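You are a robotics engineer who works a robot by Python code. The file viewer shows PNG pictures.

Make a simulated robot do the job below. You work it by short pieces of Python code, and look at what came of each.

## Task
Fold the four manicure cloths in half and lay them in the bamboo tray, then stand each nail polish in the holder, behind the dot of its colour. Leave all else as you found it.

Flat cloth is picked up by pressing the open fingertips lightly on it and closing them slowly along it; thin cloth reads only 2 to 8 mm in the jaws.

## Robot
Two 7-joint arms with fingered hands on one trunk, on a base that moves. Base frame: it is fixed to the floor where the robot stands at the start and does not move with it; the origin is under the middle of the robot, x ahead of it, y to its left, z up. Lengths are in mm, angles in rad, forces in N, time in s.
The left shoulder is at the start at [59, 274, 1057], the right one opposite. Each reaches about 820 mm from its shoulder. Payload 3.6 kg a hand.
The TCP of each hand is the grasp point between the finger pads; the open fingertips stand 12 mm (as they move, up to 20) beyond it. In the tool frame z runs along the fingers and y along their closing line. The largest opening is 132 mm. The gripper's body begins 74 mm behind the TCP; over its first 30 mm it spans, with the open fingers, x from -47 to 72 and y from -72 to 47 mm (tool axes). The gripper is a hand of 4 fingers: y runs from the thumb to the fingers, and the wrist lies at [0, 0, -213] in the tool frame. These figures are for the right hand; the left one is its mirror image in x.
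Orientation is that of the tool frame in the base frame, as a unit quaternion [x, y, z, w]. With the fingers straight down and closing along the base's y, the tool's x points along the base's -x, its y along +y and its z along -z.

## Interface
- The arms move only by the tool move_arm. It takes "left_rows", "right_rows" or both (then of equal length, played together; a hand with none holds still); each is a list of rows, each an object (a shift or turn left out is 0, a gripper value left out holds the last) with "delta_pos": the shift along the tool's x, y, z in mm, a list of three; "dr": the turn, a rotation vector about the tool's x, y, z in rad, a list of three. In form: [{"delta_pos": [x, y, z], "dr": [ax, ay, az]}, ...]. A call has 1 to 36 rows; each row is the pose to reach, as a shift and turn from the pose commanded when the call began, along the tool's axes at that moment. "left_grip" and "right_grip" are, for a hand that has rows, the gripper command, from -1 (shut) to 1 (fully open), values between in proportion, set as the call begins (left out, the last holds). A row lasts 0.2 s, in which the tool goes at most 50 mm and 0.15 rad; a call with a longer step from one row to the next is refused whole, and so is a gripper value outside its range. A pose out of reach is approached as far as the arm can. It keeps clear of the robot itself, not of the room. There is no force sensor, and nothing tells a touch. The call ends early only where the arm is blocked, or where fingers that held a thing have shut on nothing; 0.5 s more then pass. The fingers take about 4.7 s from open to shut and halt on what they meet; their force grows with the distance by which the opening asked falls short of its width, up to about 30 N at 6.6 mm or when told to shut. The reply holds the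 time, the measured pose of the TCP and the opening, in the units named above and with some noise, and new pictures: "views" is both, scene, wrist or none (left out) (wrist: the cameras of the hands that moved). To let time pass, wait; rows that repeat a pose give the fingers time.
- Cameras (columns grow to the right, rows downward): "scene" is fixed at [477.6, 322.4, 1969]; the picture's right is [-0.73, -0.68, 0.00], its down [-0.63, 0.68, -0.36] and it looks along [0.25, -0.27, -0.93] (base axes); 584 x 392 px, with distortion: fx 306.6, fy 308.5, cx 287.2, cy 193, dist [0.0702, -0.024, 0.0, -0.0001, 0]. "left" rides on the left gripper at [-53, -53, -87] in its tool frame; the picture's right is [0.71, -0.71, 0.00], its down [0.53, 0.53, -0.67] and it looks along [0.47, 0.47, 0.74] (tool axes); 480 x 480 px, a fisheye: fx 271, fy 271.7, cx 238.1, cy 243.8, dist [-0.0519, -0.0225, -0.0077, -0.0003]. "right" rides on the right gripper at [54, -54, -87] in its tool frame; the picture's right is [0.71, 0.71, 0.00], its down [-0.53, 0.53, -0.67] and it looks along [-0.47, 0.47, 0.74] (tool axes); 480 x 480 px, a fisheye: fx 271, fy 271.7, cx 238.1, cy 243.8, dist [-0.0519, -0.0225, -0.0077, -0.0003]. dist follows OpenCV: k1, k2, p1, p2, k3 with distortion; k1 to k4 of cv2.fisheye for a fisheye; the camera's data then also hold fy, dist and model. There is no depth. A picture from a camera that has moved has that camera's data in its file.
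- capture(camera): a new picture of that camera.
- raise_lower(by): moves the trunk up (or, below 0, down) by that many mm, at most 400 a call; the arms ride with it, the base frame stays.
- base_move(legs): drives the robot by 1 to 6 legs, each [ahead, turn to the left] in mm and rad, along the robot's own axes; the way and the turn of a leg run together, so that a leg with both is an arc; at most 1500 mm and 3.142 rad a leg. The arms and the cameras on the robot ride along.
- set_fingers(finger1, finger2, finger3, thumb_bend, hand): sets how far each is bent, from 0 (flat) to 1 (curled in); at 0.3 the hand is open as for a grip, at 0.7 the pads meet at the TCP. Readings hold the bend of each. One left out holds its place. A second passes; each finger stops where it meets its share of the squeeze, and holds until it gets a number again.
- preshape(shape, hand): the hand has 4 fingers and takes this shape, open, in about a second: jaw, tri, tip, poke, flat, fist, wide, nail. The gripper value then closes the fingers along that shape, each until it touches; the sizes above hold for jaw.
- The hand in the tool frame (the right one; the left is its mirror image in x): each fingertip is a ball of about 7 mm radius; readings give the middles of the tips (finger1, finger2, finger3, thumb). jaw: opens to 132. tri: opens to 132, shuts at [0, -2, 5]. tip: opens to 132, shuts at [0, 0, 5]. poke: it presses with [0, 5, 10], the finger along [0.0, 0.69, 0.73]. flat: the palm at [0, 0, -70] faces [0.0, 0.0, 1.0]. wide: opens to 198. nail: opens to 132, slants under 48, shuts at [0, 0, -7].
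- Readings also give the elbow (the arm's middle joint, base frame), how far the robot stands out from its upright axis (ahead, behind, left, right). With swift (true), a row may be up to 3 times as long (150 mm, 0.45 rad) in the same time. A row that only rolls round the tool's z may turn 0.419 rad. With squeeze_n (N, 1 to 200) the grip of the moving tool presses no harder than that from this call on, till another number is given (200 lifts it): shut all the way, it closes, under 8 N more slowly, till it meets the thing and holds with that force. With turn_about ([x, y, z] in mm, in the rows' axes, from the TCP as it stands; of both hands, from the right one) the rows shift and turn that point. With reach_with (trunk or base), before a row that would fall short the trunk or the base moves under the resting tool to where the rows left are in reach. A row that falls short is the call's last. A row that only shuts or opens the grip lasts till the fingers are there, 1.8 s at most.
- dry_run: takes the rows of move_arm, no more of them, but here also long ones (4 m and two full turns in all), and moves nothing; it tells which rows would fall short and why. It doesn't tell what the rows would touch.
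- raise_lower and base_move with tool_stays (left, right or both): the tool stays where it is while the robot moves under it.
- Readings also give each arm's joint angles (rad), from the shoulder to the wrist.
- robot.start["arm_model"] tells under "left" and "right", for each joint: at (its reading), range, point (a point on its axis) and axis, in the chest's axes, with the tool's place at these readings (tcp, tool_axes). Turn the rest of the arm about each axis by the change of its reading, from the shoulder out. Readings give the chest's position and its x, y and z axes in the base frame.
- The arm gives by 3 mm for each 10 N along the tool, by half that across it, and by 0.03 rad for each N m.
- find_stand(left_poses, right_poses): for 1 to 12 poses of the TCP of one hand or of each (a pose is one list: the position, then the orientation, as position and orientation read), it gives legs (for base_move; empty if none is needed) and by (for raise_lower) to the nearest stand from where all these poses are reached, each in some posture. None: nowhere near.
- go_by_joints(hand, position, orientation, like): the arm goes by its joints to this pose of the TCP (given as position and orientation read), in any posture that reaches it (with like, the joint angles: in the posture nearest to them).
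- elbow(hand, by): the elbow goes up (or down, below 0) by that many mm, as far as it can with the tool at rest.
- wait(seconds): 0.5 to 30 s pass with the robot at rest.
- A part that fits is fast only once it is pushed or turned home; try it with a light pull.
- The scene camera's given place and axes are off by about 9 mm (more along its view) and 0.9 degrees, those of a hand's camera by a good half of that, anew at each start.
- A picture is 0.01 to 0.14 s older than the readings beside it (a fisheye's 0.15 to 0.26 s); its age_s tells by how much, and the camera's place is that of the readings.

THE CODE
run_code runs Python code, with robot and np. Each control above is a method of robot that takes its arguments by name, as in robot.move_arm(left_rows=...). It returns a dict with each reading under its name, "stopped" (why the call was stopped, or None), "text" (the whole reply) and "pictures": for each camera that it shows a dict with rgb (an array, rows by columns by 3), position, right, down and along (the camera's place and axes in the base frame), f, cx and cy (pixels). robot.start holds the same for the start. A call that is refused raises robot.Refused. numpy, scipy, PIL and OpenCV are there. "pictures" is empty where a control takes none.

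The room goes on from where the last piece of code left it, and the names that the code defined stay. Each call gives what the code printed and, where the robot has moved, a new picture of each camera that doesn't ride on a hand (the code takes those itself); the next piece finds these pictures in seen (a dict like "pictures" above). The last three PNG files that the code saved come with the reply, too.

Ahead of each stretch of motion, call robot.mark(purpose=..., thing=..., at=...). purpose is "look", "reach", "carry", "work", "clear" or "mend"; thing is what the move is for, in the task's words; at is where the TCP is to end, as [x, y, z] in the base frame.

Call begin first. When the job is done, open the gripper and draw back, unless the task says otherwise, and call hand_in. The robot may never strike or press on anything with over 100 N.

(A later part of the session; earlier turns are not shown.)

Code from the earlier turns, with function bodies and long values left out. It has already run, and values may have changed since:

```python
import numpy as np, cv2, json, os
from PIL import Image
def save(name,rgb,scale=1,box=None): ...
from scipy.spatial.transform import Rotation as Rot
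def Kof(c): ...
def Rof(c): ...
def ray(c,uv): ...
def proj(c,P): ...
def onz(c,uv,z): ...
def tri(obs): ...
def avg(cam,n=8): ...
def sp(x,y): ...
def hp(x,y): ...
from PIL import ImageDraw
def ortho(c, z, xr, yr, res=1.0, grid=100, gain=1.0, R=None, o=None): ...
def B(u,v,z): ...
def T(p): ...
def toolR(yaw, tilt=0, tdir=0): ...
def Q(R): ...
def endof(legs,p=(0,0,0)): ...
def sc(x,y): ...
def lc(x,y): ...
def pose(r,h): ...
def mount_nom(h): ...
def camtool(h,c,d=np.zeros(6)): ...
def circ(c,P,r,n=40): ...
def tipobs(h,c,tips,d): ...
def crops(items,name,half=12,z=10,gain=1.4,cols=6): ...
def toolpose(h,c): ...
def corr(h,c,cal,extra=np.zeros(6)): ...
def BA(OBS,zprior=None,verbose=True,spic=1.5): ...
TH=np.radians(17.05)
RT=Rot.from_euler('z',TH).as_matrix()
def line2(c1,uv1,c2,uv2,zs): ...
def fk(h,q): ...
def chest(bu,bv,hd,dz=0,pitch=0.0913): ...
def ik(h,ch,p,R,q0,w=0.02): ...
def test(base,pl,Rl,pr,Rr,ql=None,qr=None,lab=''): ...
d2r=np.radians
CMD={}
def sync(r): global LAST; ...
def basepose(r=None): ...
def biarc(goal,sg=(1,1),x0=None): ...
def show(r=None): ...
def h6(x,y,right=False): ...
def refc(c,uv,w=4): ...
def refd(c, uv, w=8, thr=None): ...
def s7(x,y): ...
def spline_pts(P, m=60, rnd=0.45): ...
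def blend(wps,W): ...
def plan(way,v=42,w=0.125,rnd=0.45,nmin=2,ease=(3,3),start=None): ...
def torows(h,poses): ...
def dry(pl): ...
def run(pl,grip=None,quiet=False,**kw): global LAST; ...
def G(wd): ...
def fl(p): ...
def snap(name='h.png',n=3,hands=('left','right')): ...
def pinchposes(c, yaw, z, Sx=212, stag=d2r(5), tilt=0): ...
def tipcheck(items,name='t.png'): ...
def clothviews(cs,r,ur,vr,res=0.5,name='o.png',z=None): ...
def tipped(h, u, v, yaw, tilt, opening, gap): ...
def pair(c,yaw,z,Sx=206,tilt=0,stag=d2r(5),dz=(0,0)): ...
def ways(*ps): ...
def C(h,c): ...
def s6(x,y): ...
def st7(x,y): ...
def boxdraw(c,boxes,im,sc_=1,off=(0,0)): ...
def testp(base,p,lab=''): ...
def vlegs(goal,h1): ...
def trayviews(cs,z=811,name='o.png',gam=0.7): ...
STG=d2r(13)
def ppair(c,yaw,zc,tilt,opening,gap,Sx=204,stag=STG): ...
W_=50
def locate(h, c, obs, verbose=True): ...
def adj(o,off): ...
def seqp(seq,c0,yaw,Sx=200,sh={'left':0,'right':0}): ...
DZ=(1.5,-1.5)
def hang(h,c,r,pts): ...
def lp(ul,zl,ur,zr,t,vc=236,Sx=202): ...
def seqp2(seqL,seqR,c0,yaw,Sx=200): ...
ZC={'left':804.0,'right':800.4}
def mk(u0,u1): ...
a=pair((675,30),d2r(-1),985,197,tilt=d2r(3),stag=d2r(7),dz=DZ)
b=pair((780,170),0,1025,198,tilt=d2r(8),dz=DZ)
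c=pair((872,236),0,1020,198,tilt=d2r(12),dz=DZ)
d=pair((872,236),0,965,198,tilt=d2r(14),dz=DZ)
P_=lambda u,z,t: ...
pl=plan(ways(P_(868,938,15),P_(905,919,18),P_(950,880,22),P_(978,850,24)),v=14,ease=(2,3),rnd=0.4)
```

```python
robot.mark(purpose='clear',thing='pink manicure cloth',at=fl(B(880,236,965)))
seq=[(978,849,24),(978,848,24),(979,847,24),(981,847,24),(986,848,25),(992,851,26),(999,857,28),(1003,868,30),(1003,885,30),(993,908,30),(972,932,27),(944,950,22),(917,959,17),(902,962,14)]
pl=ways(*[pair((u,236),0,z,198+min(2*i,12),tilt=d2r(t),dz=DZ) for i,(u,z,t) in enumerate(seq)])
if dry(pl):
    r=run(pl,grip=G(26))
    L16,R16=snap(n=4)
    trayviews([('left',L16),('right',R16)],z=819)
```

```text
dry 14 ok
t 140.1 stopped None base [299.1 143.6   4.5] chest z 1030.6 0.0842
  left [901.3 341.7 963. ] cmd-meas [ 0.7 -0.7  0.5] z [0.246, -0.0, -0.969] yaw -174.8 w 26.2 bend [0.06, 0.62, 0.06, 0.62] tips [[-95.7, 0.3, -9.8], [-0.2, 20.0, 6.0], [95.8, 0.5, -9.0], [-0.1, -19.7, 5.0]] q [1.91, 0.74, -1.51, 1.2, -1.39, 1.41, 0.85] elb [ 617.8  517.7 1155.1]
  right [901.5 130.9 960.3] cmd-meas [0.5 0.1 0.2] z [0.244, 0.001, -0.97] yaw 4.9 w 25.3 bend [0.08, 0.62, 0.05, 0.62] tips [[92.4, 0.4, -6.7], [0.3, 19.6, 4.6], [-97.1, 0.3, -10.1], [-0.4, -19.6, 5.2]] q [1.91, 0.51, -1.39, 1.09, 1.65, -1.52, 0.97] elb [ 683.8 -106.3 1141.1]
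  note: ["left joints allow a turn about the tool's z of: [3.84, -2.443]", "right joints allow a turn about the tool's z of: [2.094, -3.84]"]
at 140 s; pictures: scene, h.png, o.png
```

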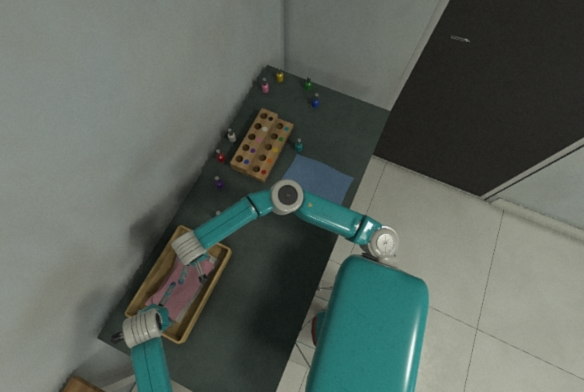

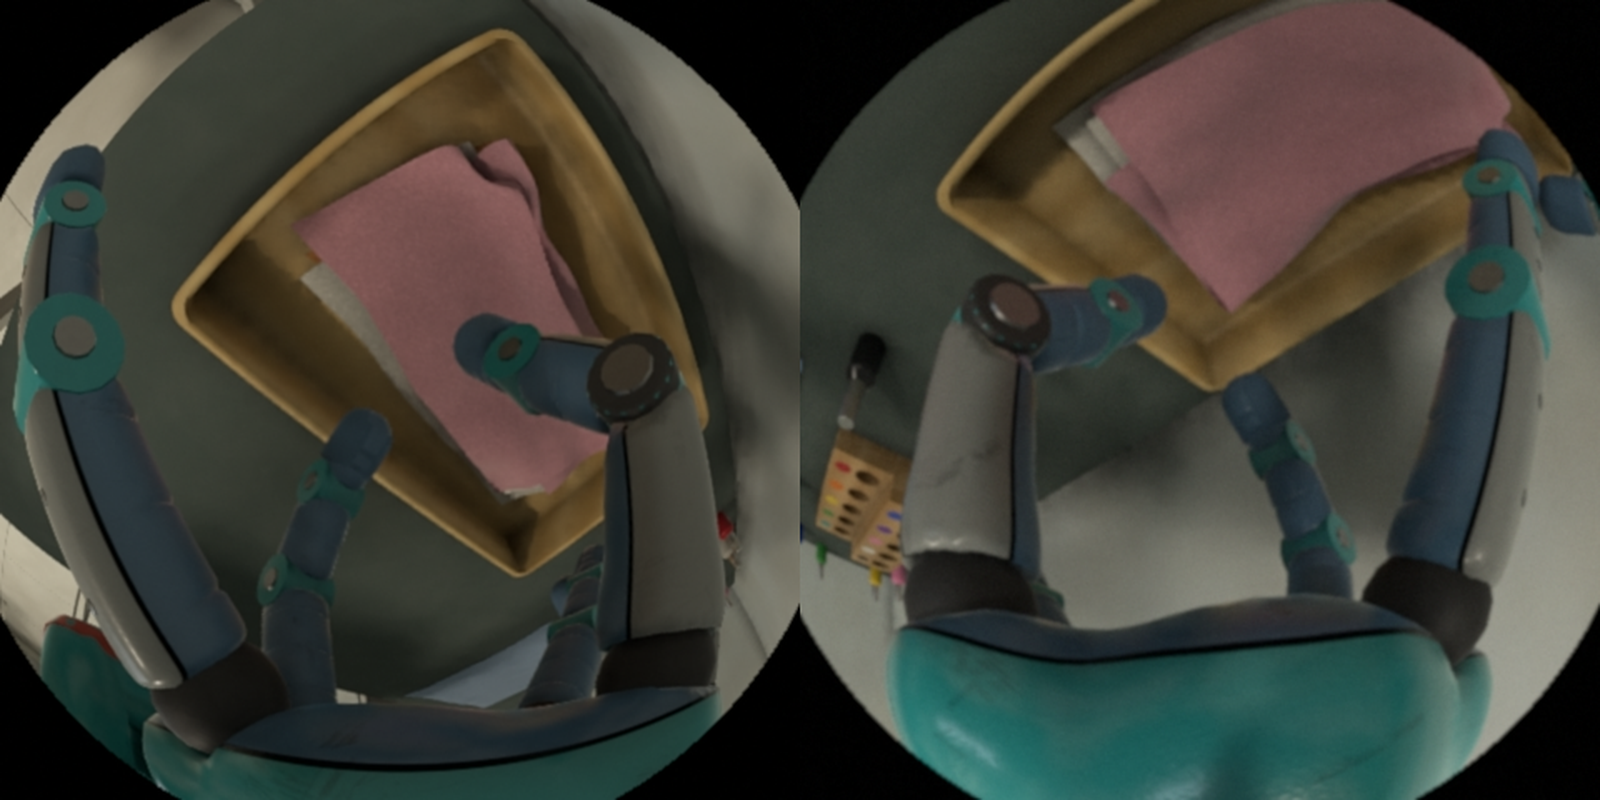

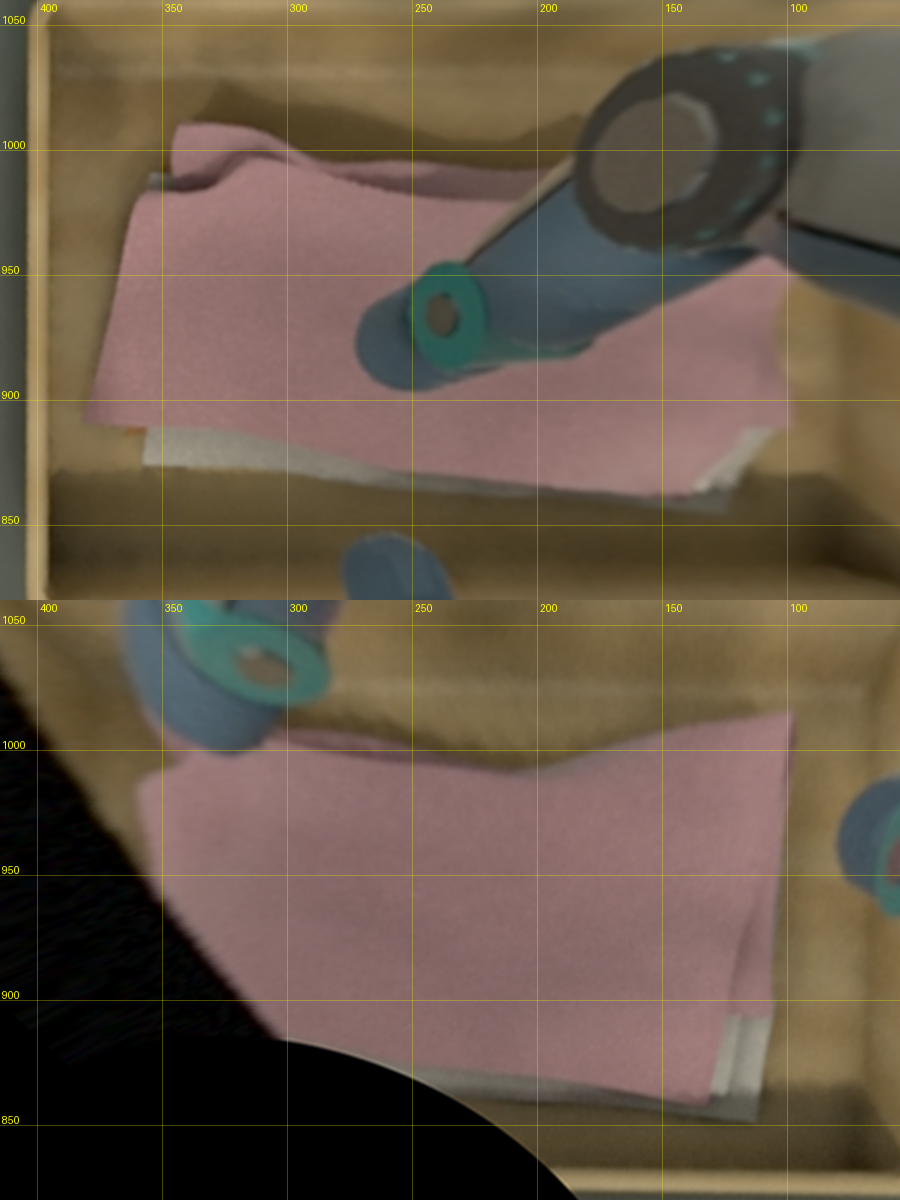

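```python
robot.mark(purpose='mend',thing='pink manicure cloth',at=fl(B(872,153,828)))
Rs=Rot.from_rotvec(B(1,0,0)*d2r(4)).as_matrix()@toolR(TH+np.pi/2,d2r(10),TH)
print('z axis',np.round(T(Rs[:,2]),3).tolist())
def styl(u,v,zb,R=Rs,tip=(0,-13.5,5)):
    return (B(u,v,zb+7)-R@np.array(tip,float),R)
for n,t in dict(thumb=(0,-13.5,5),f2=(0,13.5,5),f1=(96,0,-9.5),f3=(-96,0,-9.5),cam=(48,-48,-89)).items():
    p,R=styl(871,140,812);print(n,T(p+R@np.array(t,float)))
lw=pair((720,250),0,985,220,tilt=d2r(5),stag=d2r(10))['left']
lm=(CMD['left'][0]+B(-90,25,20),lw[1])
pl=plan({'left':[lm,lw],'right':[(styl(880,140,905)[0],Rs),styl(871,140,822)]},rnd=[(0.4,0.6)],ease=(3,7))
print([(int(T(p)[0]),int(T(p)[1]),int(p[2])) for p,R in pl['right']])
if dry(pl):
    r=run(pl,grip={'left':G(50),'right':G(13)})
    R17,=snap(n=3,hands=('right',))
```

```text
z axis [0.174, 0.069, -0.982]
thumb [871. 140. 819.]
f2 [871.  166.9 820.9]
f1 [773.9 153.6 817.6]
f3 [963.  151.3 850.8]
cam [807.4  99.7 900.6]
[(901, 131, 959), (900, 132, 956), (898, 134, 953), (896, 136, 950), (894, 138, 946), (892, 139, 943), (891, 141, 940), (889, 143, 937), (887, 144, 933), (885, 146, 929), (883, 148, 923), (881, 150, 915), (878, 151, 903), (875, 152, 884), (873, 153, 864), (871, 153, 849), (870, 153, 839), (870, 153, 834)]
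dry 18 ok
t 144.1 stopped None base [299.1 143.6   4.5] chest z 1030.8 0.0841
  left [719.9 360.5 985.1] cmd-meas [ 0.1 -0.5 -0.1] z [0.091, 0.0, -0.996] yaw -170.0 w 49.9 bend [0.06, 0.55, 0.06, 0.55] tips [[-95.7, 0.3, -9.8], [-0.4, 32.8, 6.1], [95.8, 0.5, -9.0], [0.3, -32.3, 5.0]] q [2.0, 1.12, -1.47, 1.92, -1.19, 1.5, 1.29] elb [ 547.2  607.2 1194. ]
  right [870.5 153.3 835. ] cmd-meas [-0.4 -0.2 -0.1] z [0.173, 0.062, -0.983] yaw 89.7 w 11.8 bend [0.05, 0.66, 0.04, 0.66] tips [[95.9, -0.6, -9.8], [0.5, 13.2, 5.5], [-97.1, 0.3, -10.1], [0.2, -13.4, 4.7]] q [1.7, 0.48, -1.42, 1.24, 1.55, -1.35, -0.36] elb [ 695.9 -114.2 1071.1]
  note: ["left joints allow a turn about the tool's z of: [4.363, -1.745]", "right joints allow a turn about the tool's z of: [3.316, -2.618]"]
at 144 s; pictures: scene, h.png
```

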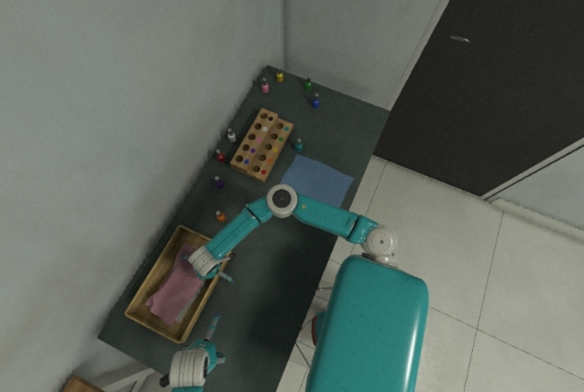

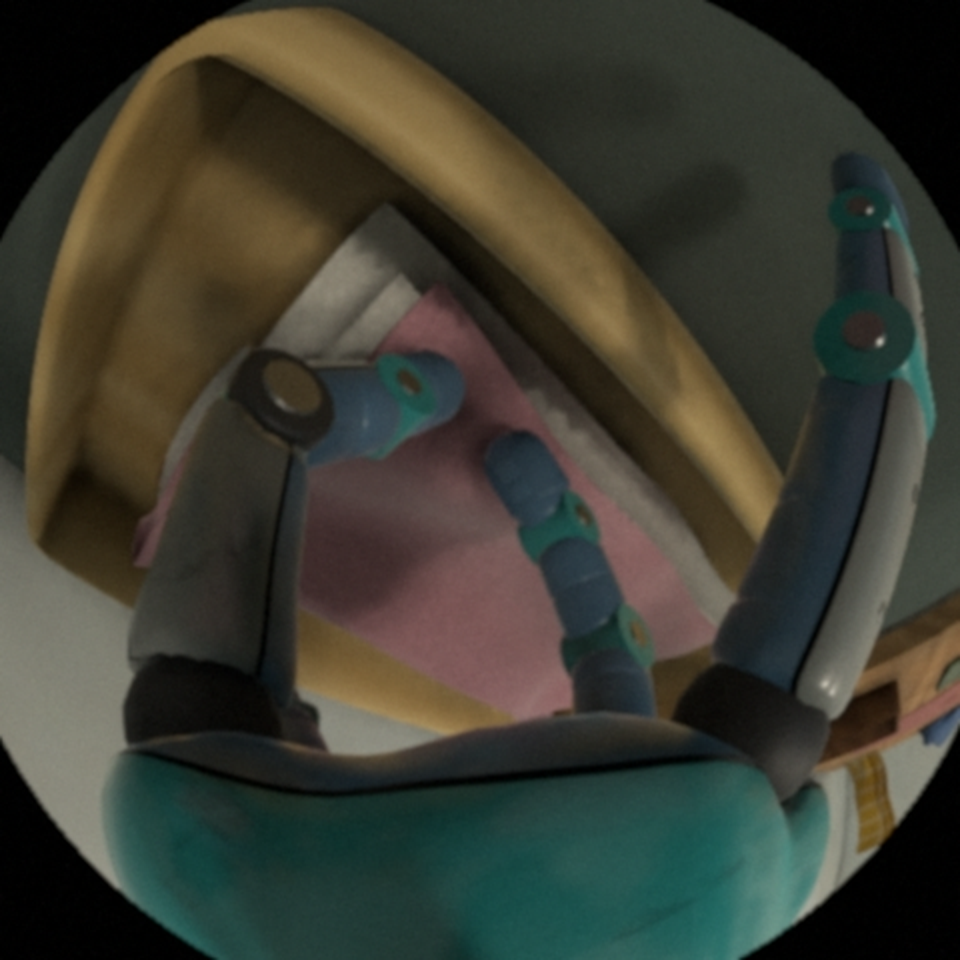

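```python
R17=avg('right',4)
c1,c2=C('right',R16),C('right',R17)
for n,a,b in[('pink top',h6(1092,110,1),hp(438,283)),('white top',h6(1085,123,1),hp(402,274)),('white bottom',h6(1055,128,1),hp(388,203))]:
    P,e=tri([(c1,a),(c2,b)]);print(n,T(P),np.array(e))
r=run(plan({'right':[styl(871,140,815)]},v=3,ease=(1,2)))
R18,=snap(n=1,hands=('right',))
```

```text
pink top [860.3 130.6 811.5] [0.5 0.5]
white top [863.  123.4 812.9] [0.3 0.3]
white bottom [853.8 110.9 809.3] [0.3 0.3]
t 144.9 stopped None base [299.1 143.6   4.5] chest z 1030.8 0.084
  left [720.  360.4 985. ] cmd-meas [-0.  -0.4  0. ] z [0.091, 0.0, -0.996] yaw -170.0 w 49.9 bend [0.06, 0.55, 0.06, 0.55] tips [[-95.7, 0.3, -9.8], [-0.4, 32.8, 6.1], [95.8, 0.5, -9.0], [0.3, -32.3, 5.0]] q [2.0, 1.12, -1.47, 1.91, -1.19, 1.5, 1.29] elb [ 547.8  606.  1193.7]
  right [869.6 153.2 827.6] cmd-meas [ 0.5 -0.   0.3] z [0.173, 0.062, -0.983] yaw 89.7 w 11.8 bend [0.05, 0.66, 0.04, 0.66] tips [[95.9, -0.6, -9.8], [0.5, 13.2, 5.5], [-97.1, 0.3, -10.1], [0.2, -13.4, 4.7]] q [1.68, 0.47, -1.42, 1.24, 1.54, -1.34, -0.35] elb [ 697.1 -114.5 1067.1]
  note: ["right joints allow a turn about the tool's z of: [3.316, -2.618]"]
at 145 s; pictures: scene, h.png
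```

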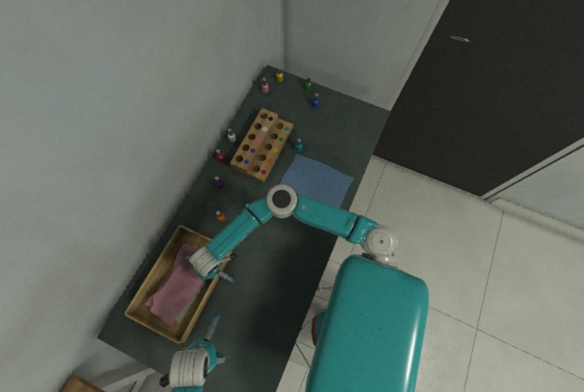

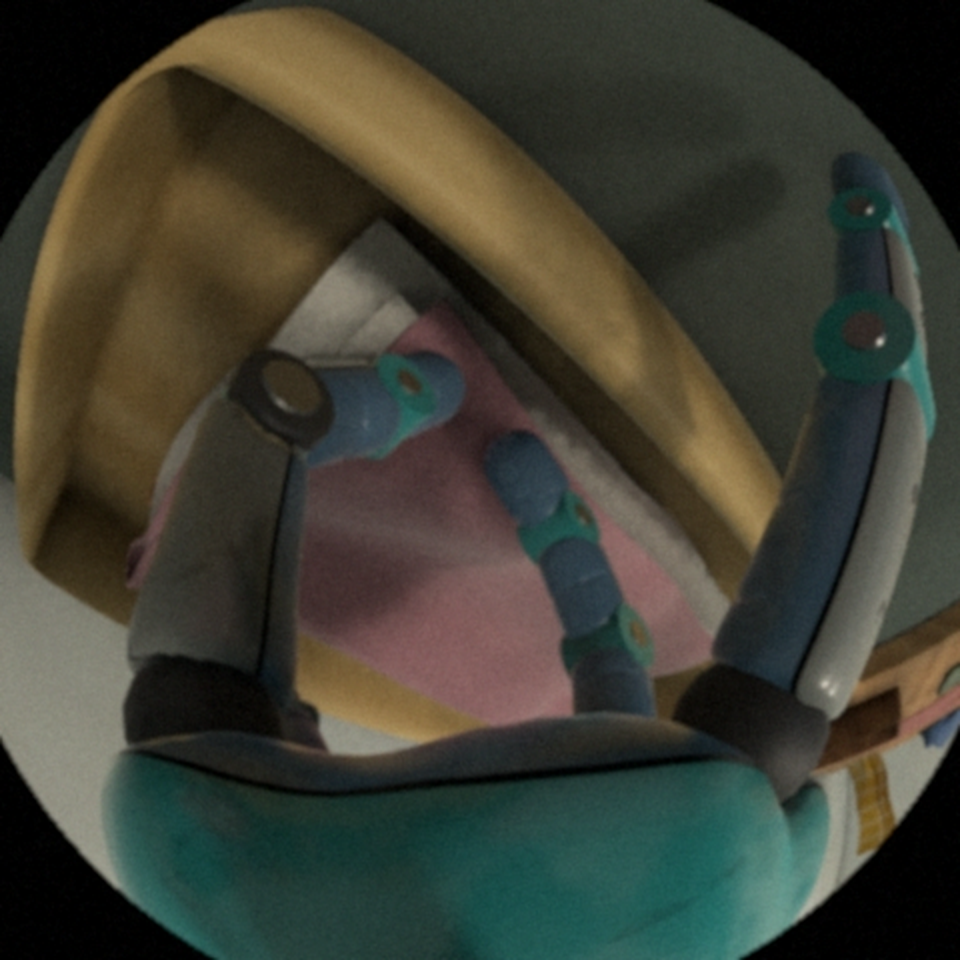

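```python
print(DZ,ZC,STG,W_)
show()
cs=snap('a.png',8,('left','right'))
```

```text
(1.5, -1.5) {'left': 804.0, 'right': 800.4} 0.22689280275926285 50
t 144.9 stopped None base [299.1 143.6   4.5] chest z 1030.8 0.084
  left [720.  360.4 985. ] cmd-meas [-0.  -0.4  0. ] z [0.091, 0.0, -0.996] yaw -170.0 w 49.9 bend [0.06, 0.55, 0.06, 0.55] tips [[-95.7, 0.3, -9.8], [-0.4, 32.8, 6.1], [95.8, 0.5, -9.0], [0.3, -32.3, 5.0]] q [2.0, 1.12, -1.47, 1.91, -1.19, 1.5, 1.29] elb [ 547.8  606.  1193.7]
  right [869.6 153.2 827.6] cmd-meas [ 0.5 -0.   0.3] z [0.173, 0.062, -0.983] yaw 89.7 w 11.8 bend [0.05, 0.66, 0.04, 0.66] tips [[95.9, -0.6, -9.8], [0.5, 13.2, 5.5], [-97.1, 0.3, -10.1], [0.2, -13.4, 4.7]] q [1.68, 0.47, -1.42, 1.24, 1.54, -1.34, -0.35] elb [ 697.1 -114.5 1067.1]
at 145 s; pictures: a.png
```

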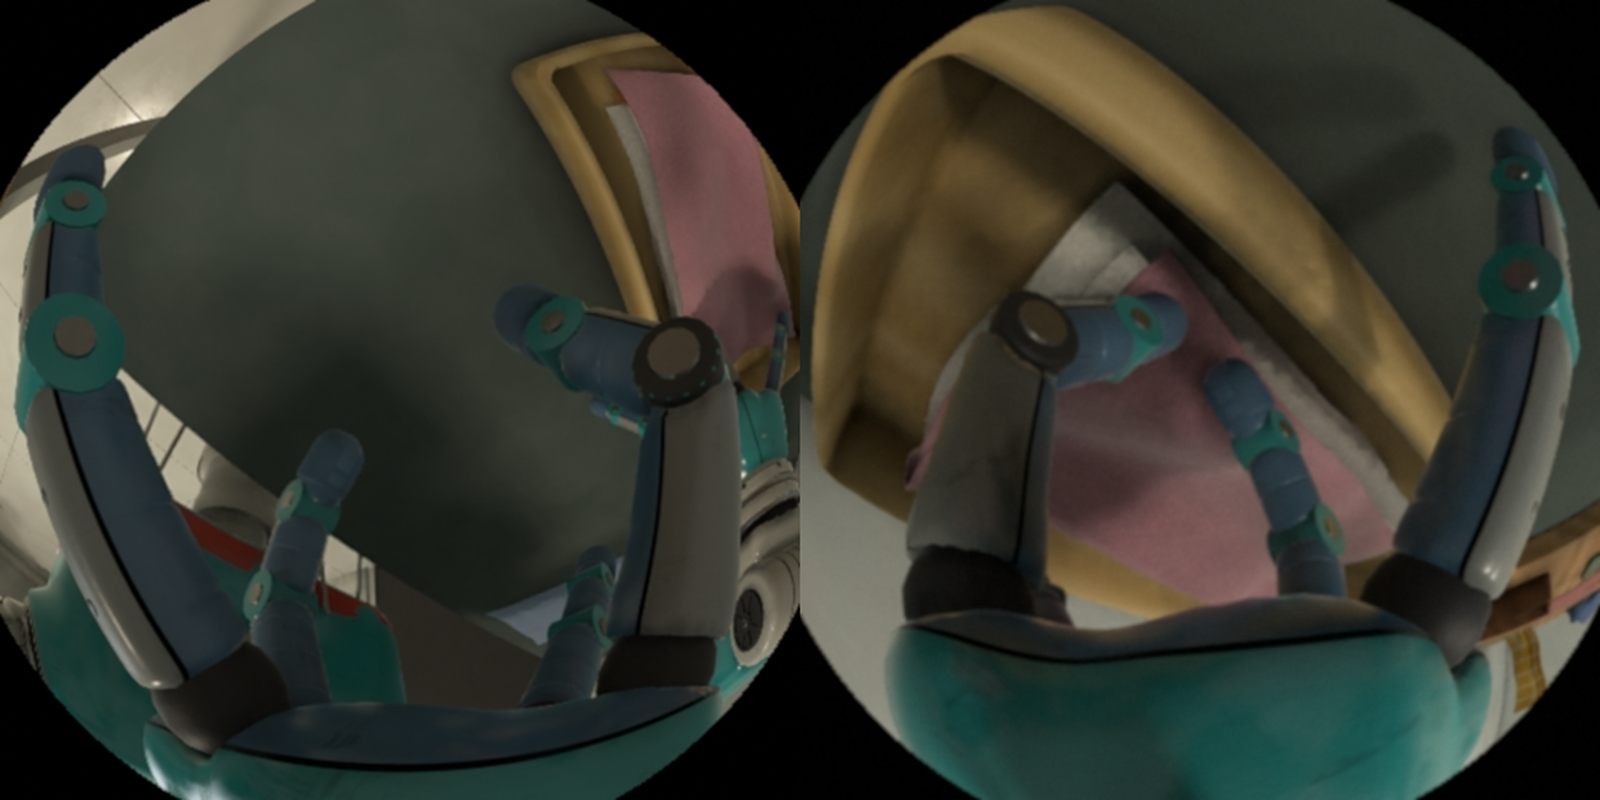

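```python
robot.mark(purpose='mend',thing='pink manicure cloth',at=fl(styl(893,117,812)[0]))
r=run({'right':[styl(871,140,813),styl(871,140,811.5),styl(873,138,811.5),styl(877,134,811.5),styl(880,131,811.5)]})
cs=snap('a.png',6,('right',))
```

```text
t 146.4 stopped None base [299.1 143.6   4.5] chest z 1030.8 0.084
  left [720.  360.3 985.1] cmd-meas [ 0.  -0.3 -0.1] z [0.091, 0.0, -0.996] yaw -170.0 w 49.9 bend [0.06, 0.55, 0.06, 0.55] tips [[-95.7, 0.3, -9.8], [-0.4, 32.8, 6.1], [95.8, 0.5, -9.0], [0.3, -32.3, 5.0]] q [2.0, 1.12, -1.47, 1.91, -1.19, 1.5, 1.29] elb [ 547.8  606.  1193.7]
  right [879.1 143.4 825.2] cmd-meas [ 0.1  0.8 -0.8] z [0.173, 0.062, -0.983] yaw 89.7 w 12.8 bend [0.05, 0.66, 0.04, 0.66] tips [[95.9, -0.6, -9.8], [0.5, 13.2, 5.5], [-97.1, 0.3, -10.1], [0.2, -13.4, 4.7]] q [1.67, 0.48, -1.42, 1.22, 1.54, -1.34, -0.39] elb [ 696.7 -119.3 1064.9]
  note: ["right joints allow a turn about the tool's z of: [3.316, -2.618]"]
at 146 s; pictures: scene, a.png
```

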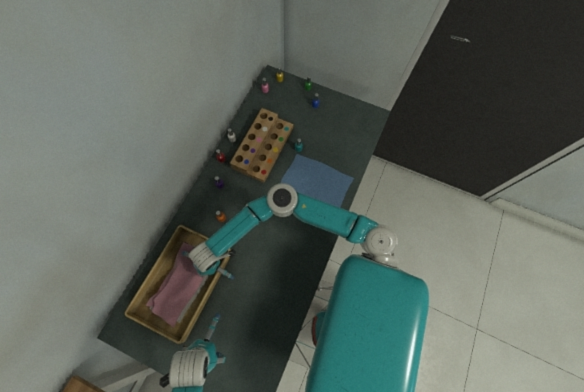

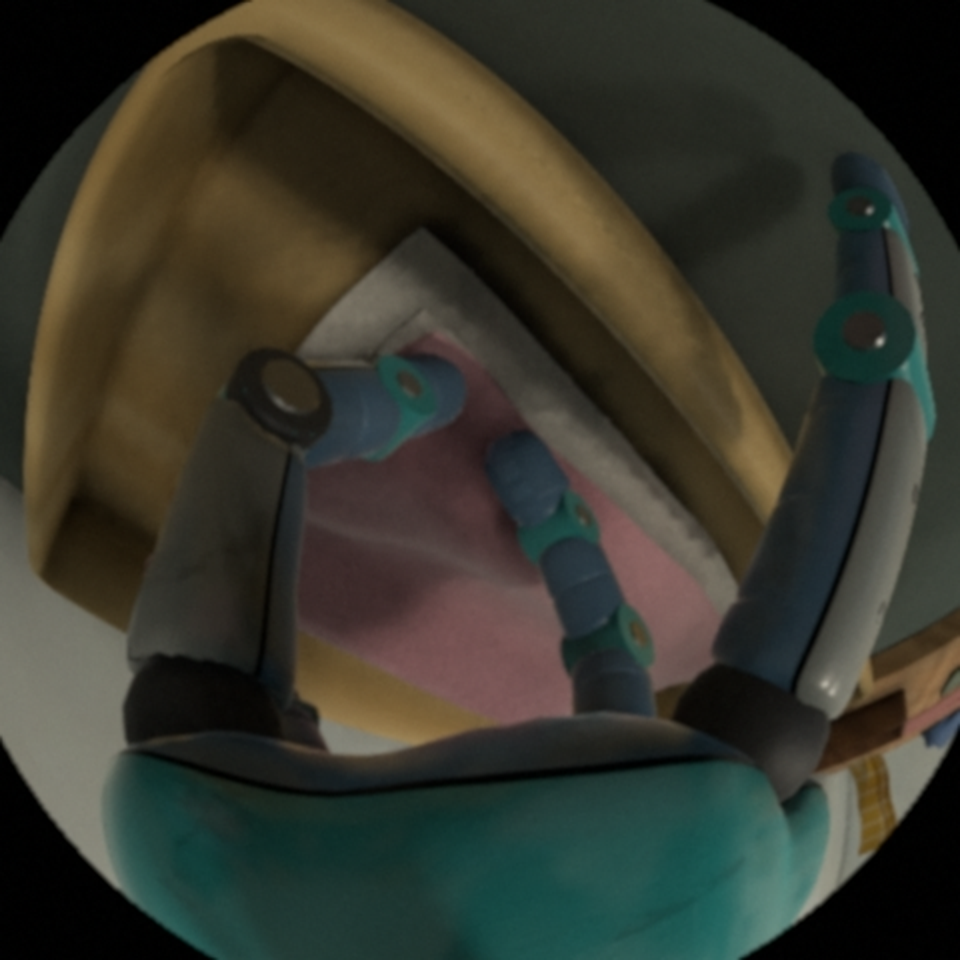

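```python
c=avg('right',8);cc=C('right',c)
for nm,xy,z in[('pink top',(432,330),812),('white top',(424,310),811),('white bot',(424,228),809)]:
    print(nm,T(onz(cc,hp(*xy),z)[0]))
cc2=dict(cc);cc2['rgb']=((c['rgb']/255.)**.6*255).astype(np.uint8)
ortho(cc2,811,(830,960),(60,220),0.18,20,1.0,RT,np.zeros(3)).save('o.png')
```

```text
pink top [872.1 124.7 812. ]
white top [870.2 120.7 811. ]
white bot [857.2 108.8 809. ]
at 146 s; pictures: o.png
```

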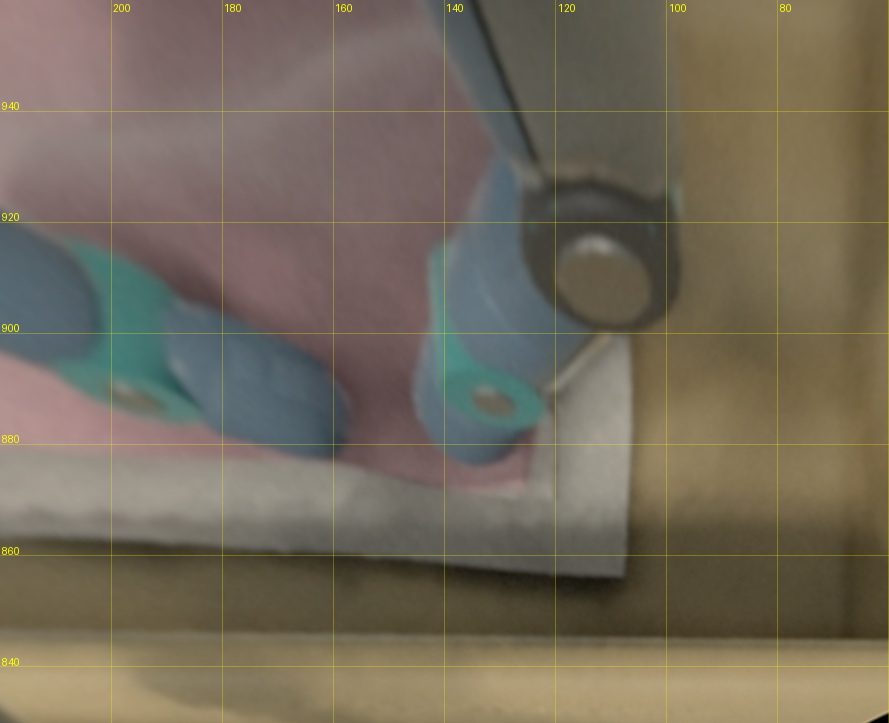

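```python
r=run({'right':[styl(883,128,811.7),styl(887,124,811.9),styl(891,120,812),styl(893,118,812),styl(893,118,816),styl(892,120,826),styl(890,124,842),styl(888,128,858),styl(888,128,862)]})
robot.wait(seconds=0.5) if False else None
c=avg('right',8);c=avg('right',8);cc=C('right',c)
Image.fromarray(c['rgb']).resize((960,960),Image.LANCZOS).save('a.png')
cc2=dict(cc);cc2['rgb']=((c['rgb']/255.)**.6*255).astype(np.uint8)
ortho(cc2,812,(830,1050),(60,330),0.27,20,1.0,RT,np.zeros(3)).save('o.png')
```

```text
t 148.6 stopped None base [299.1 143.6   4.5] chest z 1030.8 0.084
  left [720.  360.3 985. ] cmd-meas [ 0.  -0.3  0. ] z [0.091, 0.0, -0.996] yaw -170.0 w 49.9 bend [0.06, 0.55, 0.06, 0.55] tips [[-95.7, 0.3, -9.8], [-0.4, 32.8, 6.1], [95.8, 0.5, -9.0], [0.3, -32.3, 5.0]] q [2.0, 1.12, -1.47, 1.91, -1.19, 1.5, 1.29] elb [ 547.8  606.  1193.7]
  right [887.  140.7 875.2] cmd-meas [ 0.1  0.4 -0.3] z [0.173, 0.062, -0.983] yaw 89.7 w 11.8 bend [0.05, 0.66, 0.04, 0.66] tips [[95.9, -0.6, -9.8], [0.5, 13.2, 5.5], [-97.1, 0.3, -10.1], [0.2, -13.4, 4.7]] q [1.73, 0.5, -1.36, 1.18, 1.58, -1.42, -0.44] elb [ 695.  -117.9 1087.3]
  note: ["right joints allow a turn about the tool's z of: [3.491, -2.443]"]
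at 149 s; pictures: scene, a.png, o.png
```

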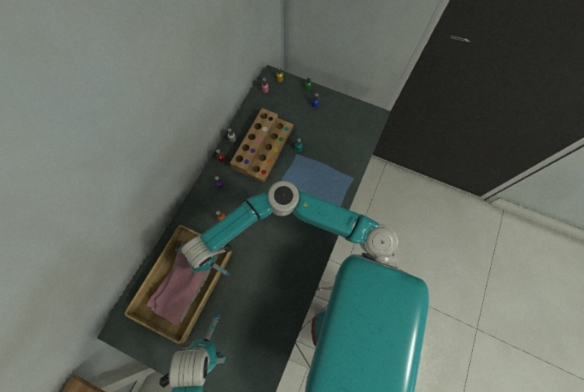

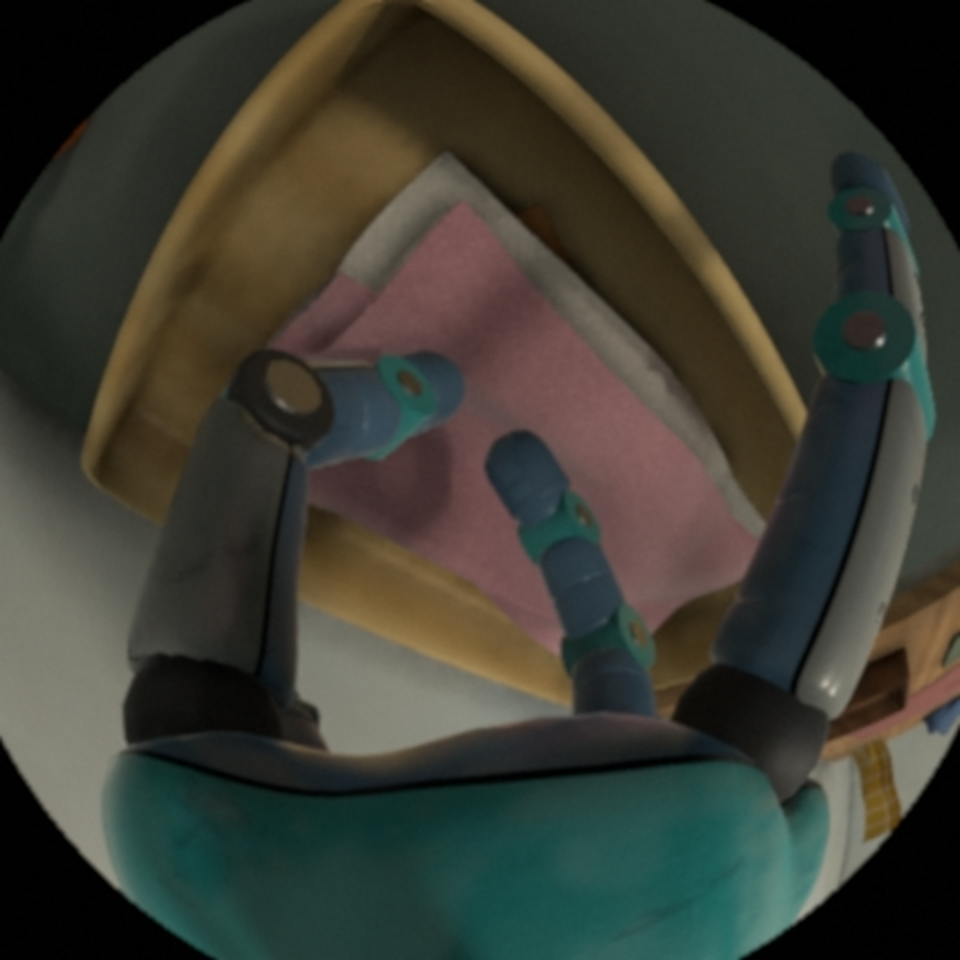

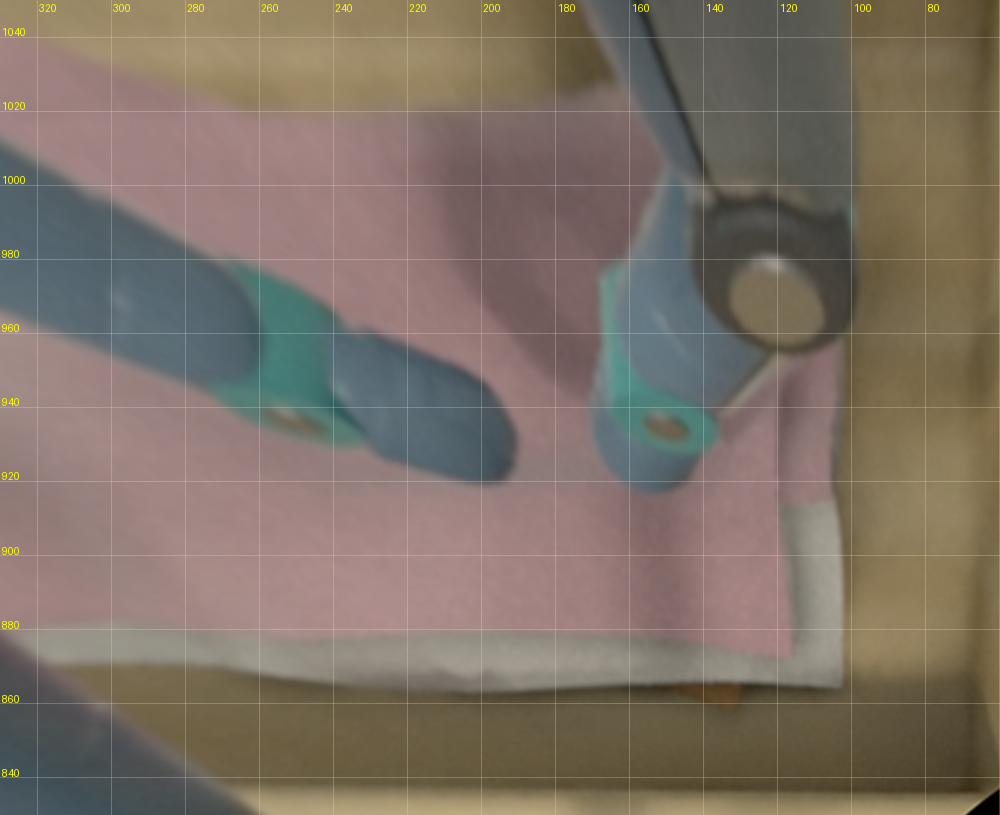

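```python
cs=snap('a.png',12,('left','right'))
PK1=cs
trayviews([('left',cs[0]),('right',cs[1])],z=815)
s=avg('scene',16)
cc=C('scene',s);cc['rgb']=((s['rgb']/255.)**.7*255).astype(np.uint8)
ortho(cc,815,(820,1060),(55,415),0.4,50,1.0,RT,np.zeros(3)).save('s.png')
print(T(C('right',cs[1])['position']),T(C('left',cs[0])['position']))
```

```text
[824.4  88.9 951.2] [ 749.8  423.  1068.7]
at 149 s; pictures: a.png, o.png, s.png
```

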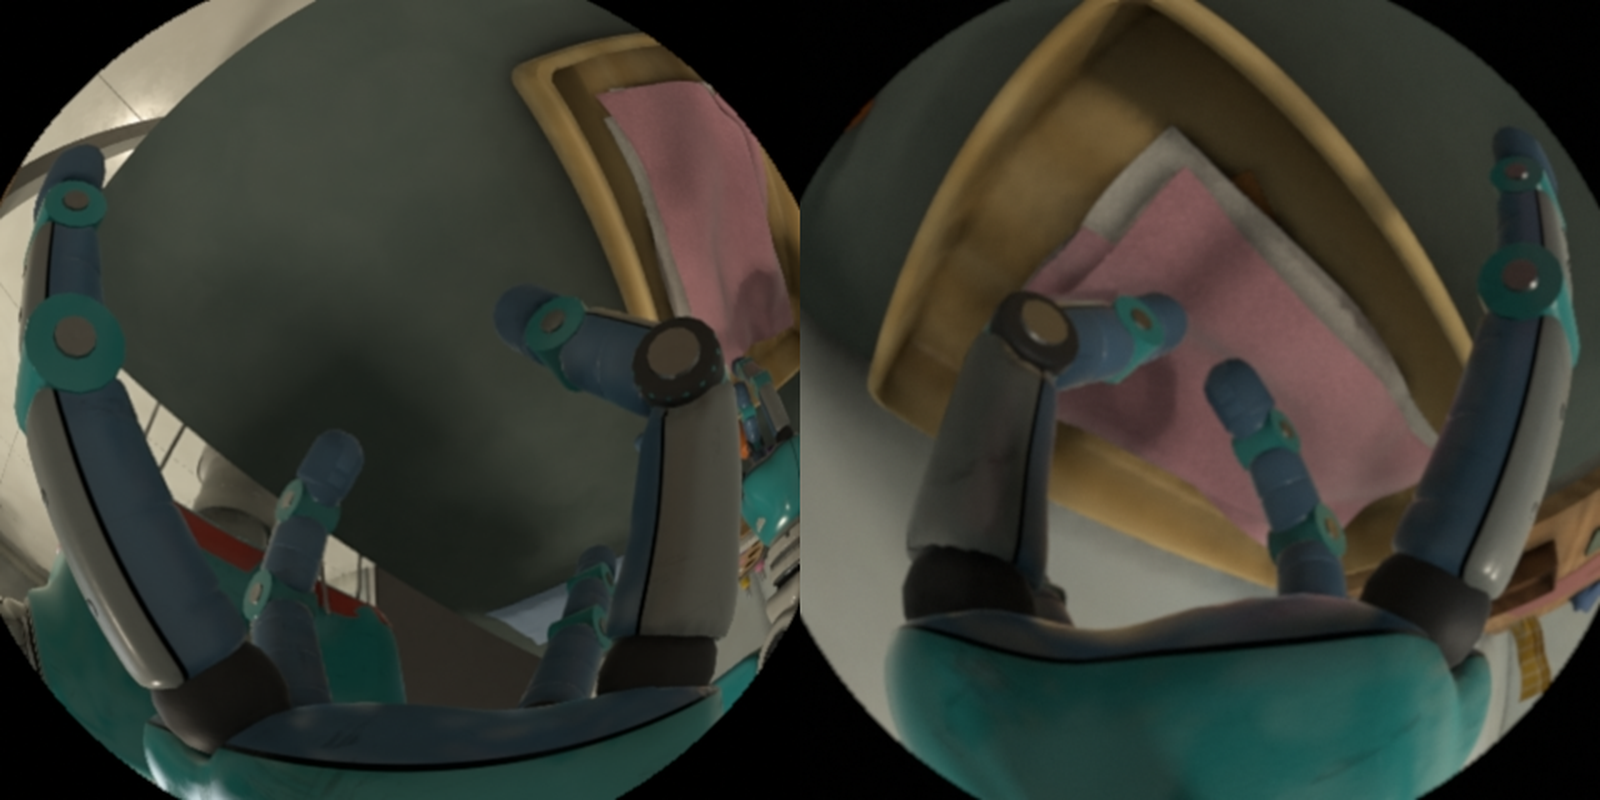

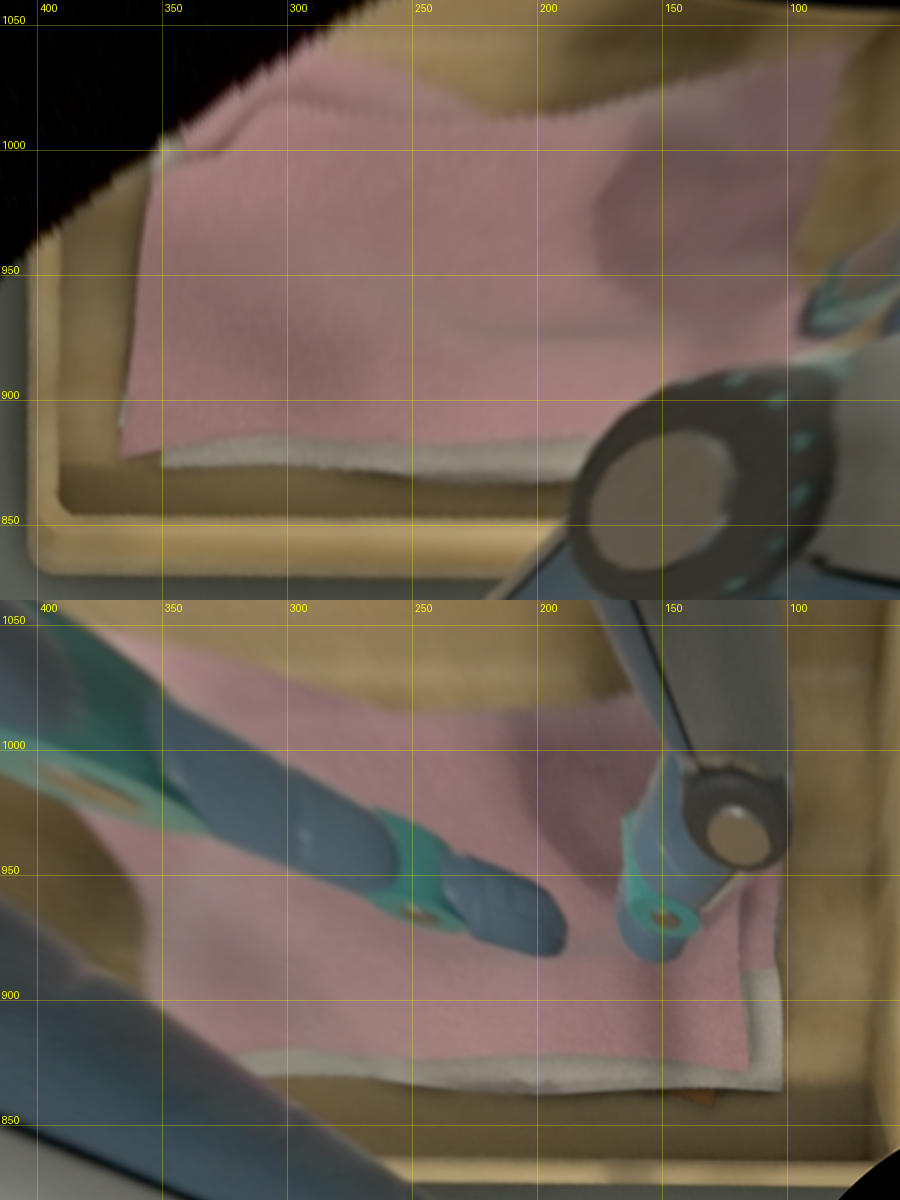

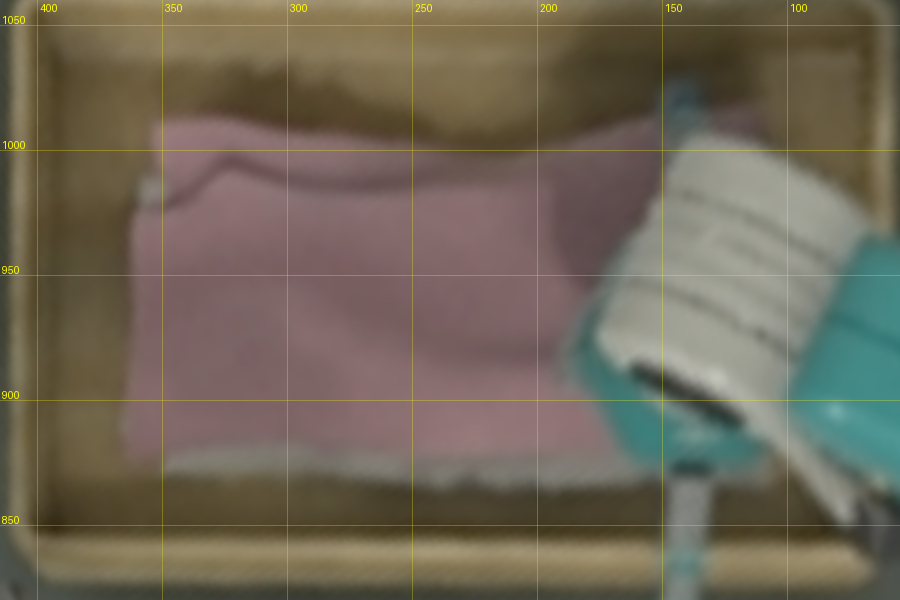

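```python
names=[]
for k,v in list(globals().items()):
    if isinstance(v,dict) and 'rgb' in v: names.append((k,v))
    elif isinstance(v,(list,tuple)) and len(v) and all(isinstance(x,dict) and 'rgb' in x for x in v):
        for i,x in enumerate(v): names.append((f'{k}[{i}]',x))
print([n for n,_ in names])
ts=[]
for n,v in names:
    im=Image.fromarray(v['rgb']).resize((200,200));ImageDraw.Draw(im).text((2,2),n,fill='yellow');ts.append(np.array(im))
while len(ts)%9: ts.append(np.zeros_like(ts[0]))
Image.fromarray(np.vstack([np.hstack(ts[i:i+9]) for i in range(0,len(ts),9)])).save('a.png')
```

```text
['L0', 'R0', 'S0', 'c', 'ct', 's', 'S', 'L1', 'R1', 'S1', 'Lc', 'Rc', 'L2', 'R2', 'S2', 'L3', 'R3', 'L4', 'R4', 'L5', 'R5', 'S5', 'L6', 'R6', 'L7', 'R7', 'S7', 'Sx_', 'L7b', 'R7b', 'cc', 'L8', 'R8', 'S8', 'L9', 'R9', 'S9', 'L10', 'R10', 'L11', 'R11', 'L12', 'R12', 'S12', 'cl', 'cr', 'L13', 'R13', 'L14', 'R14', 'L15', 'R15', 'S15', 'L16', 'R16', 'R17', 'c1', 'c2', 'R18', 'cs[0]', 'cs[1]', 'cc2', 'PK1[0]', 'PK1[1]']
at 149 s; pictures: a.png
```

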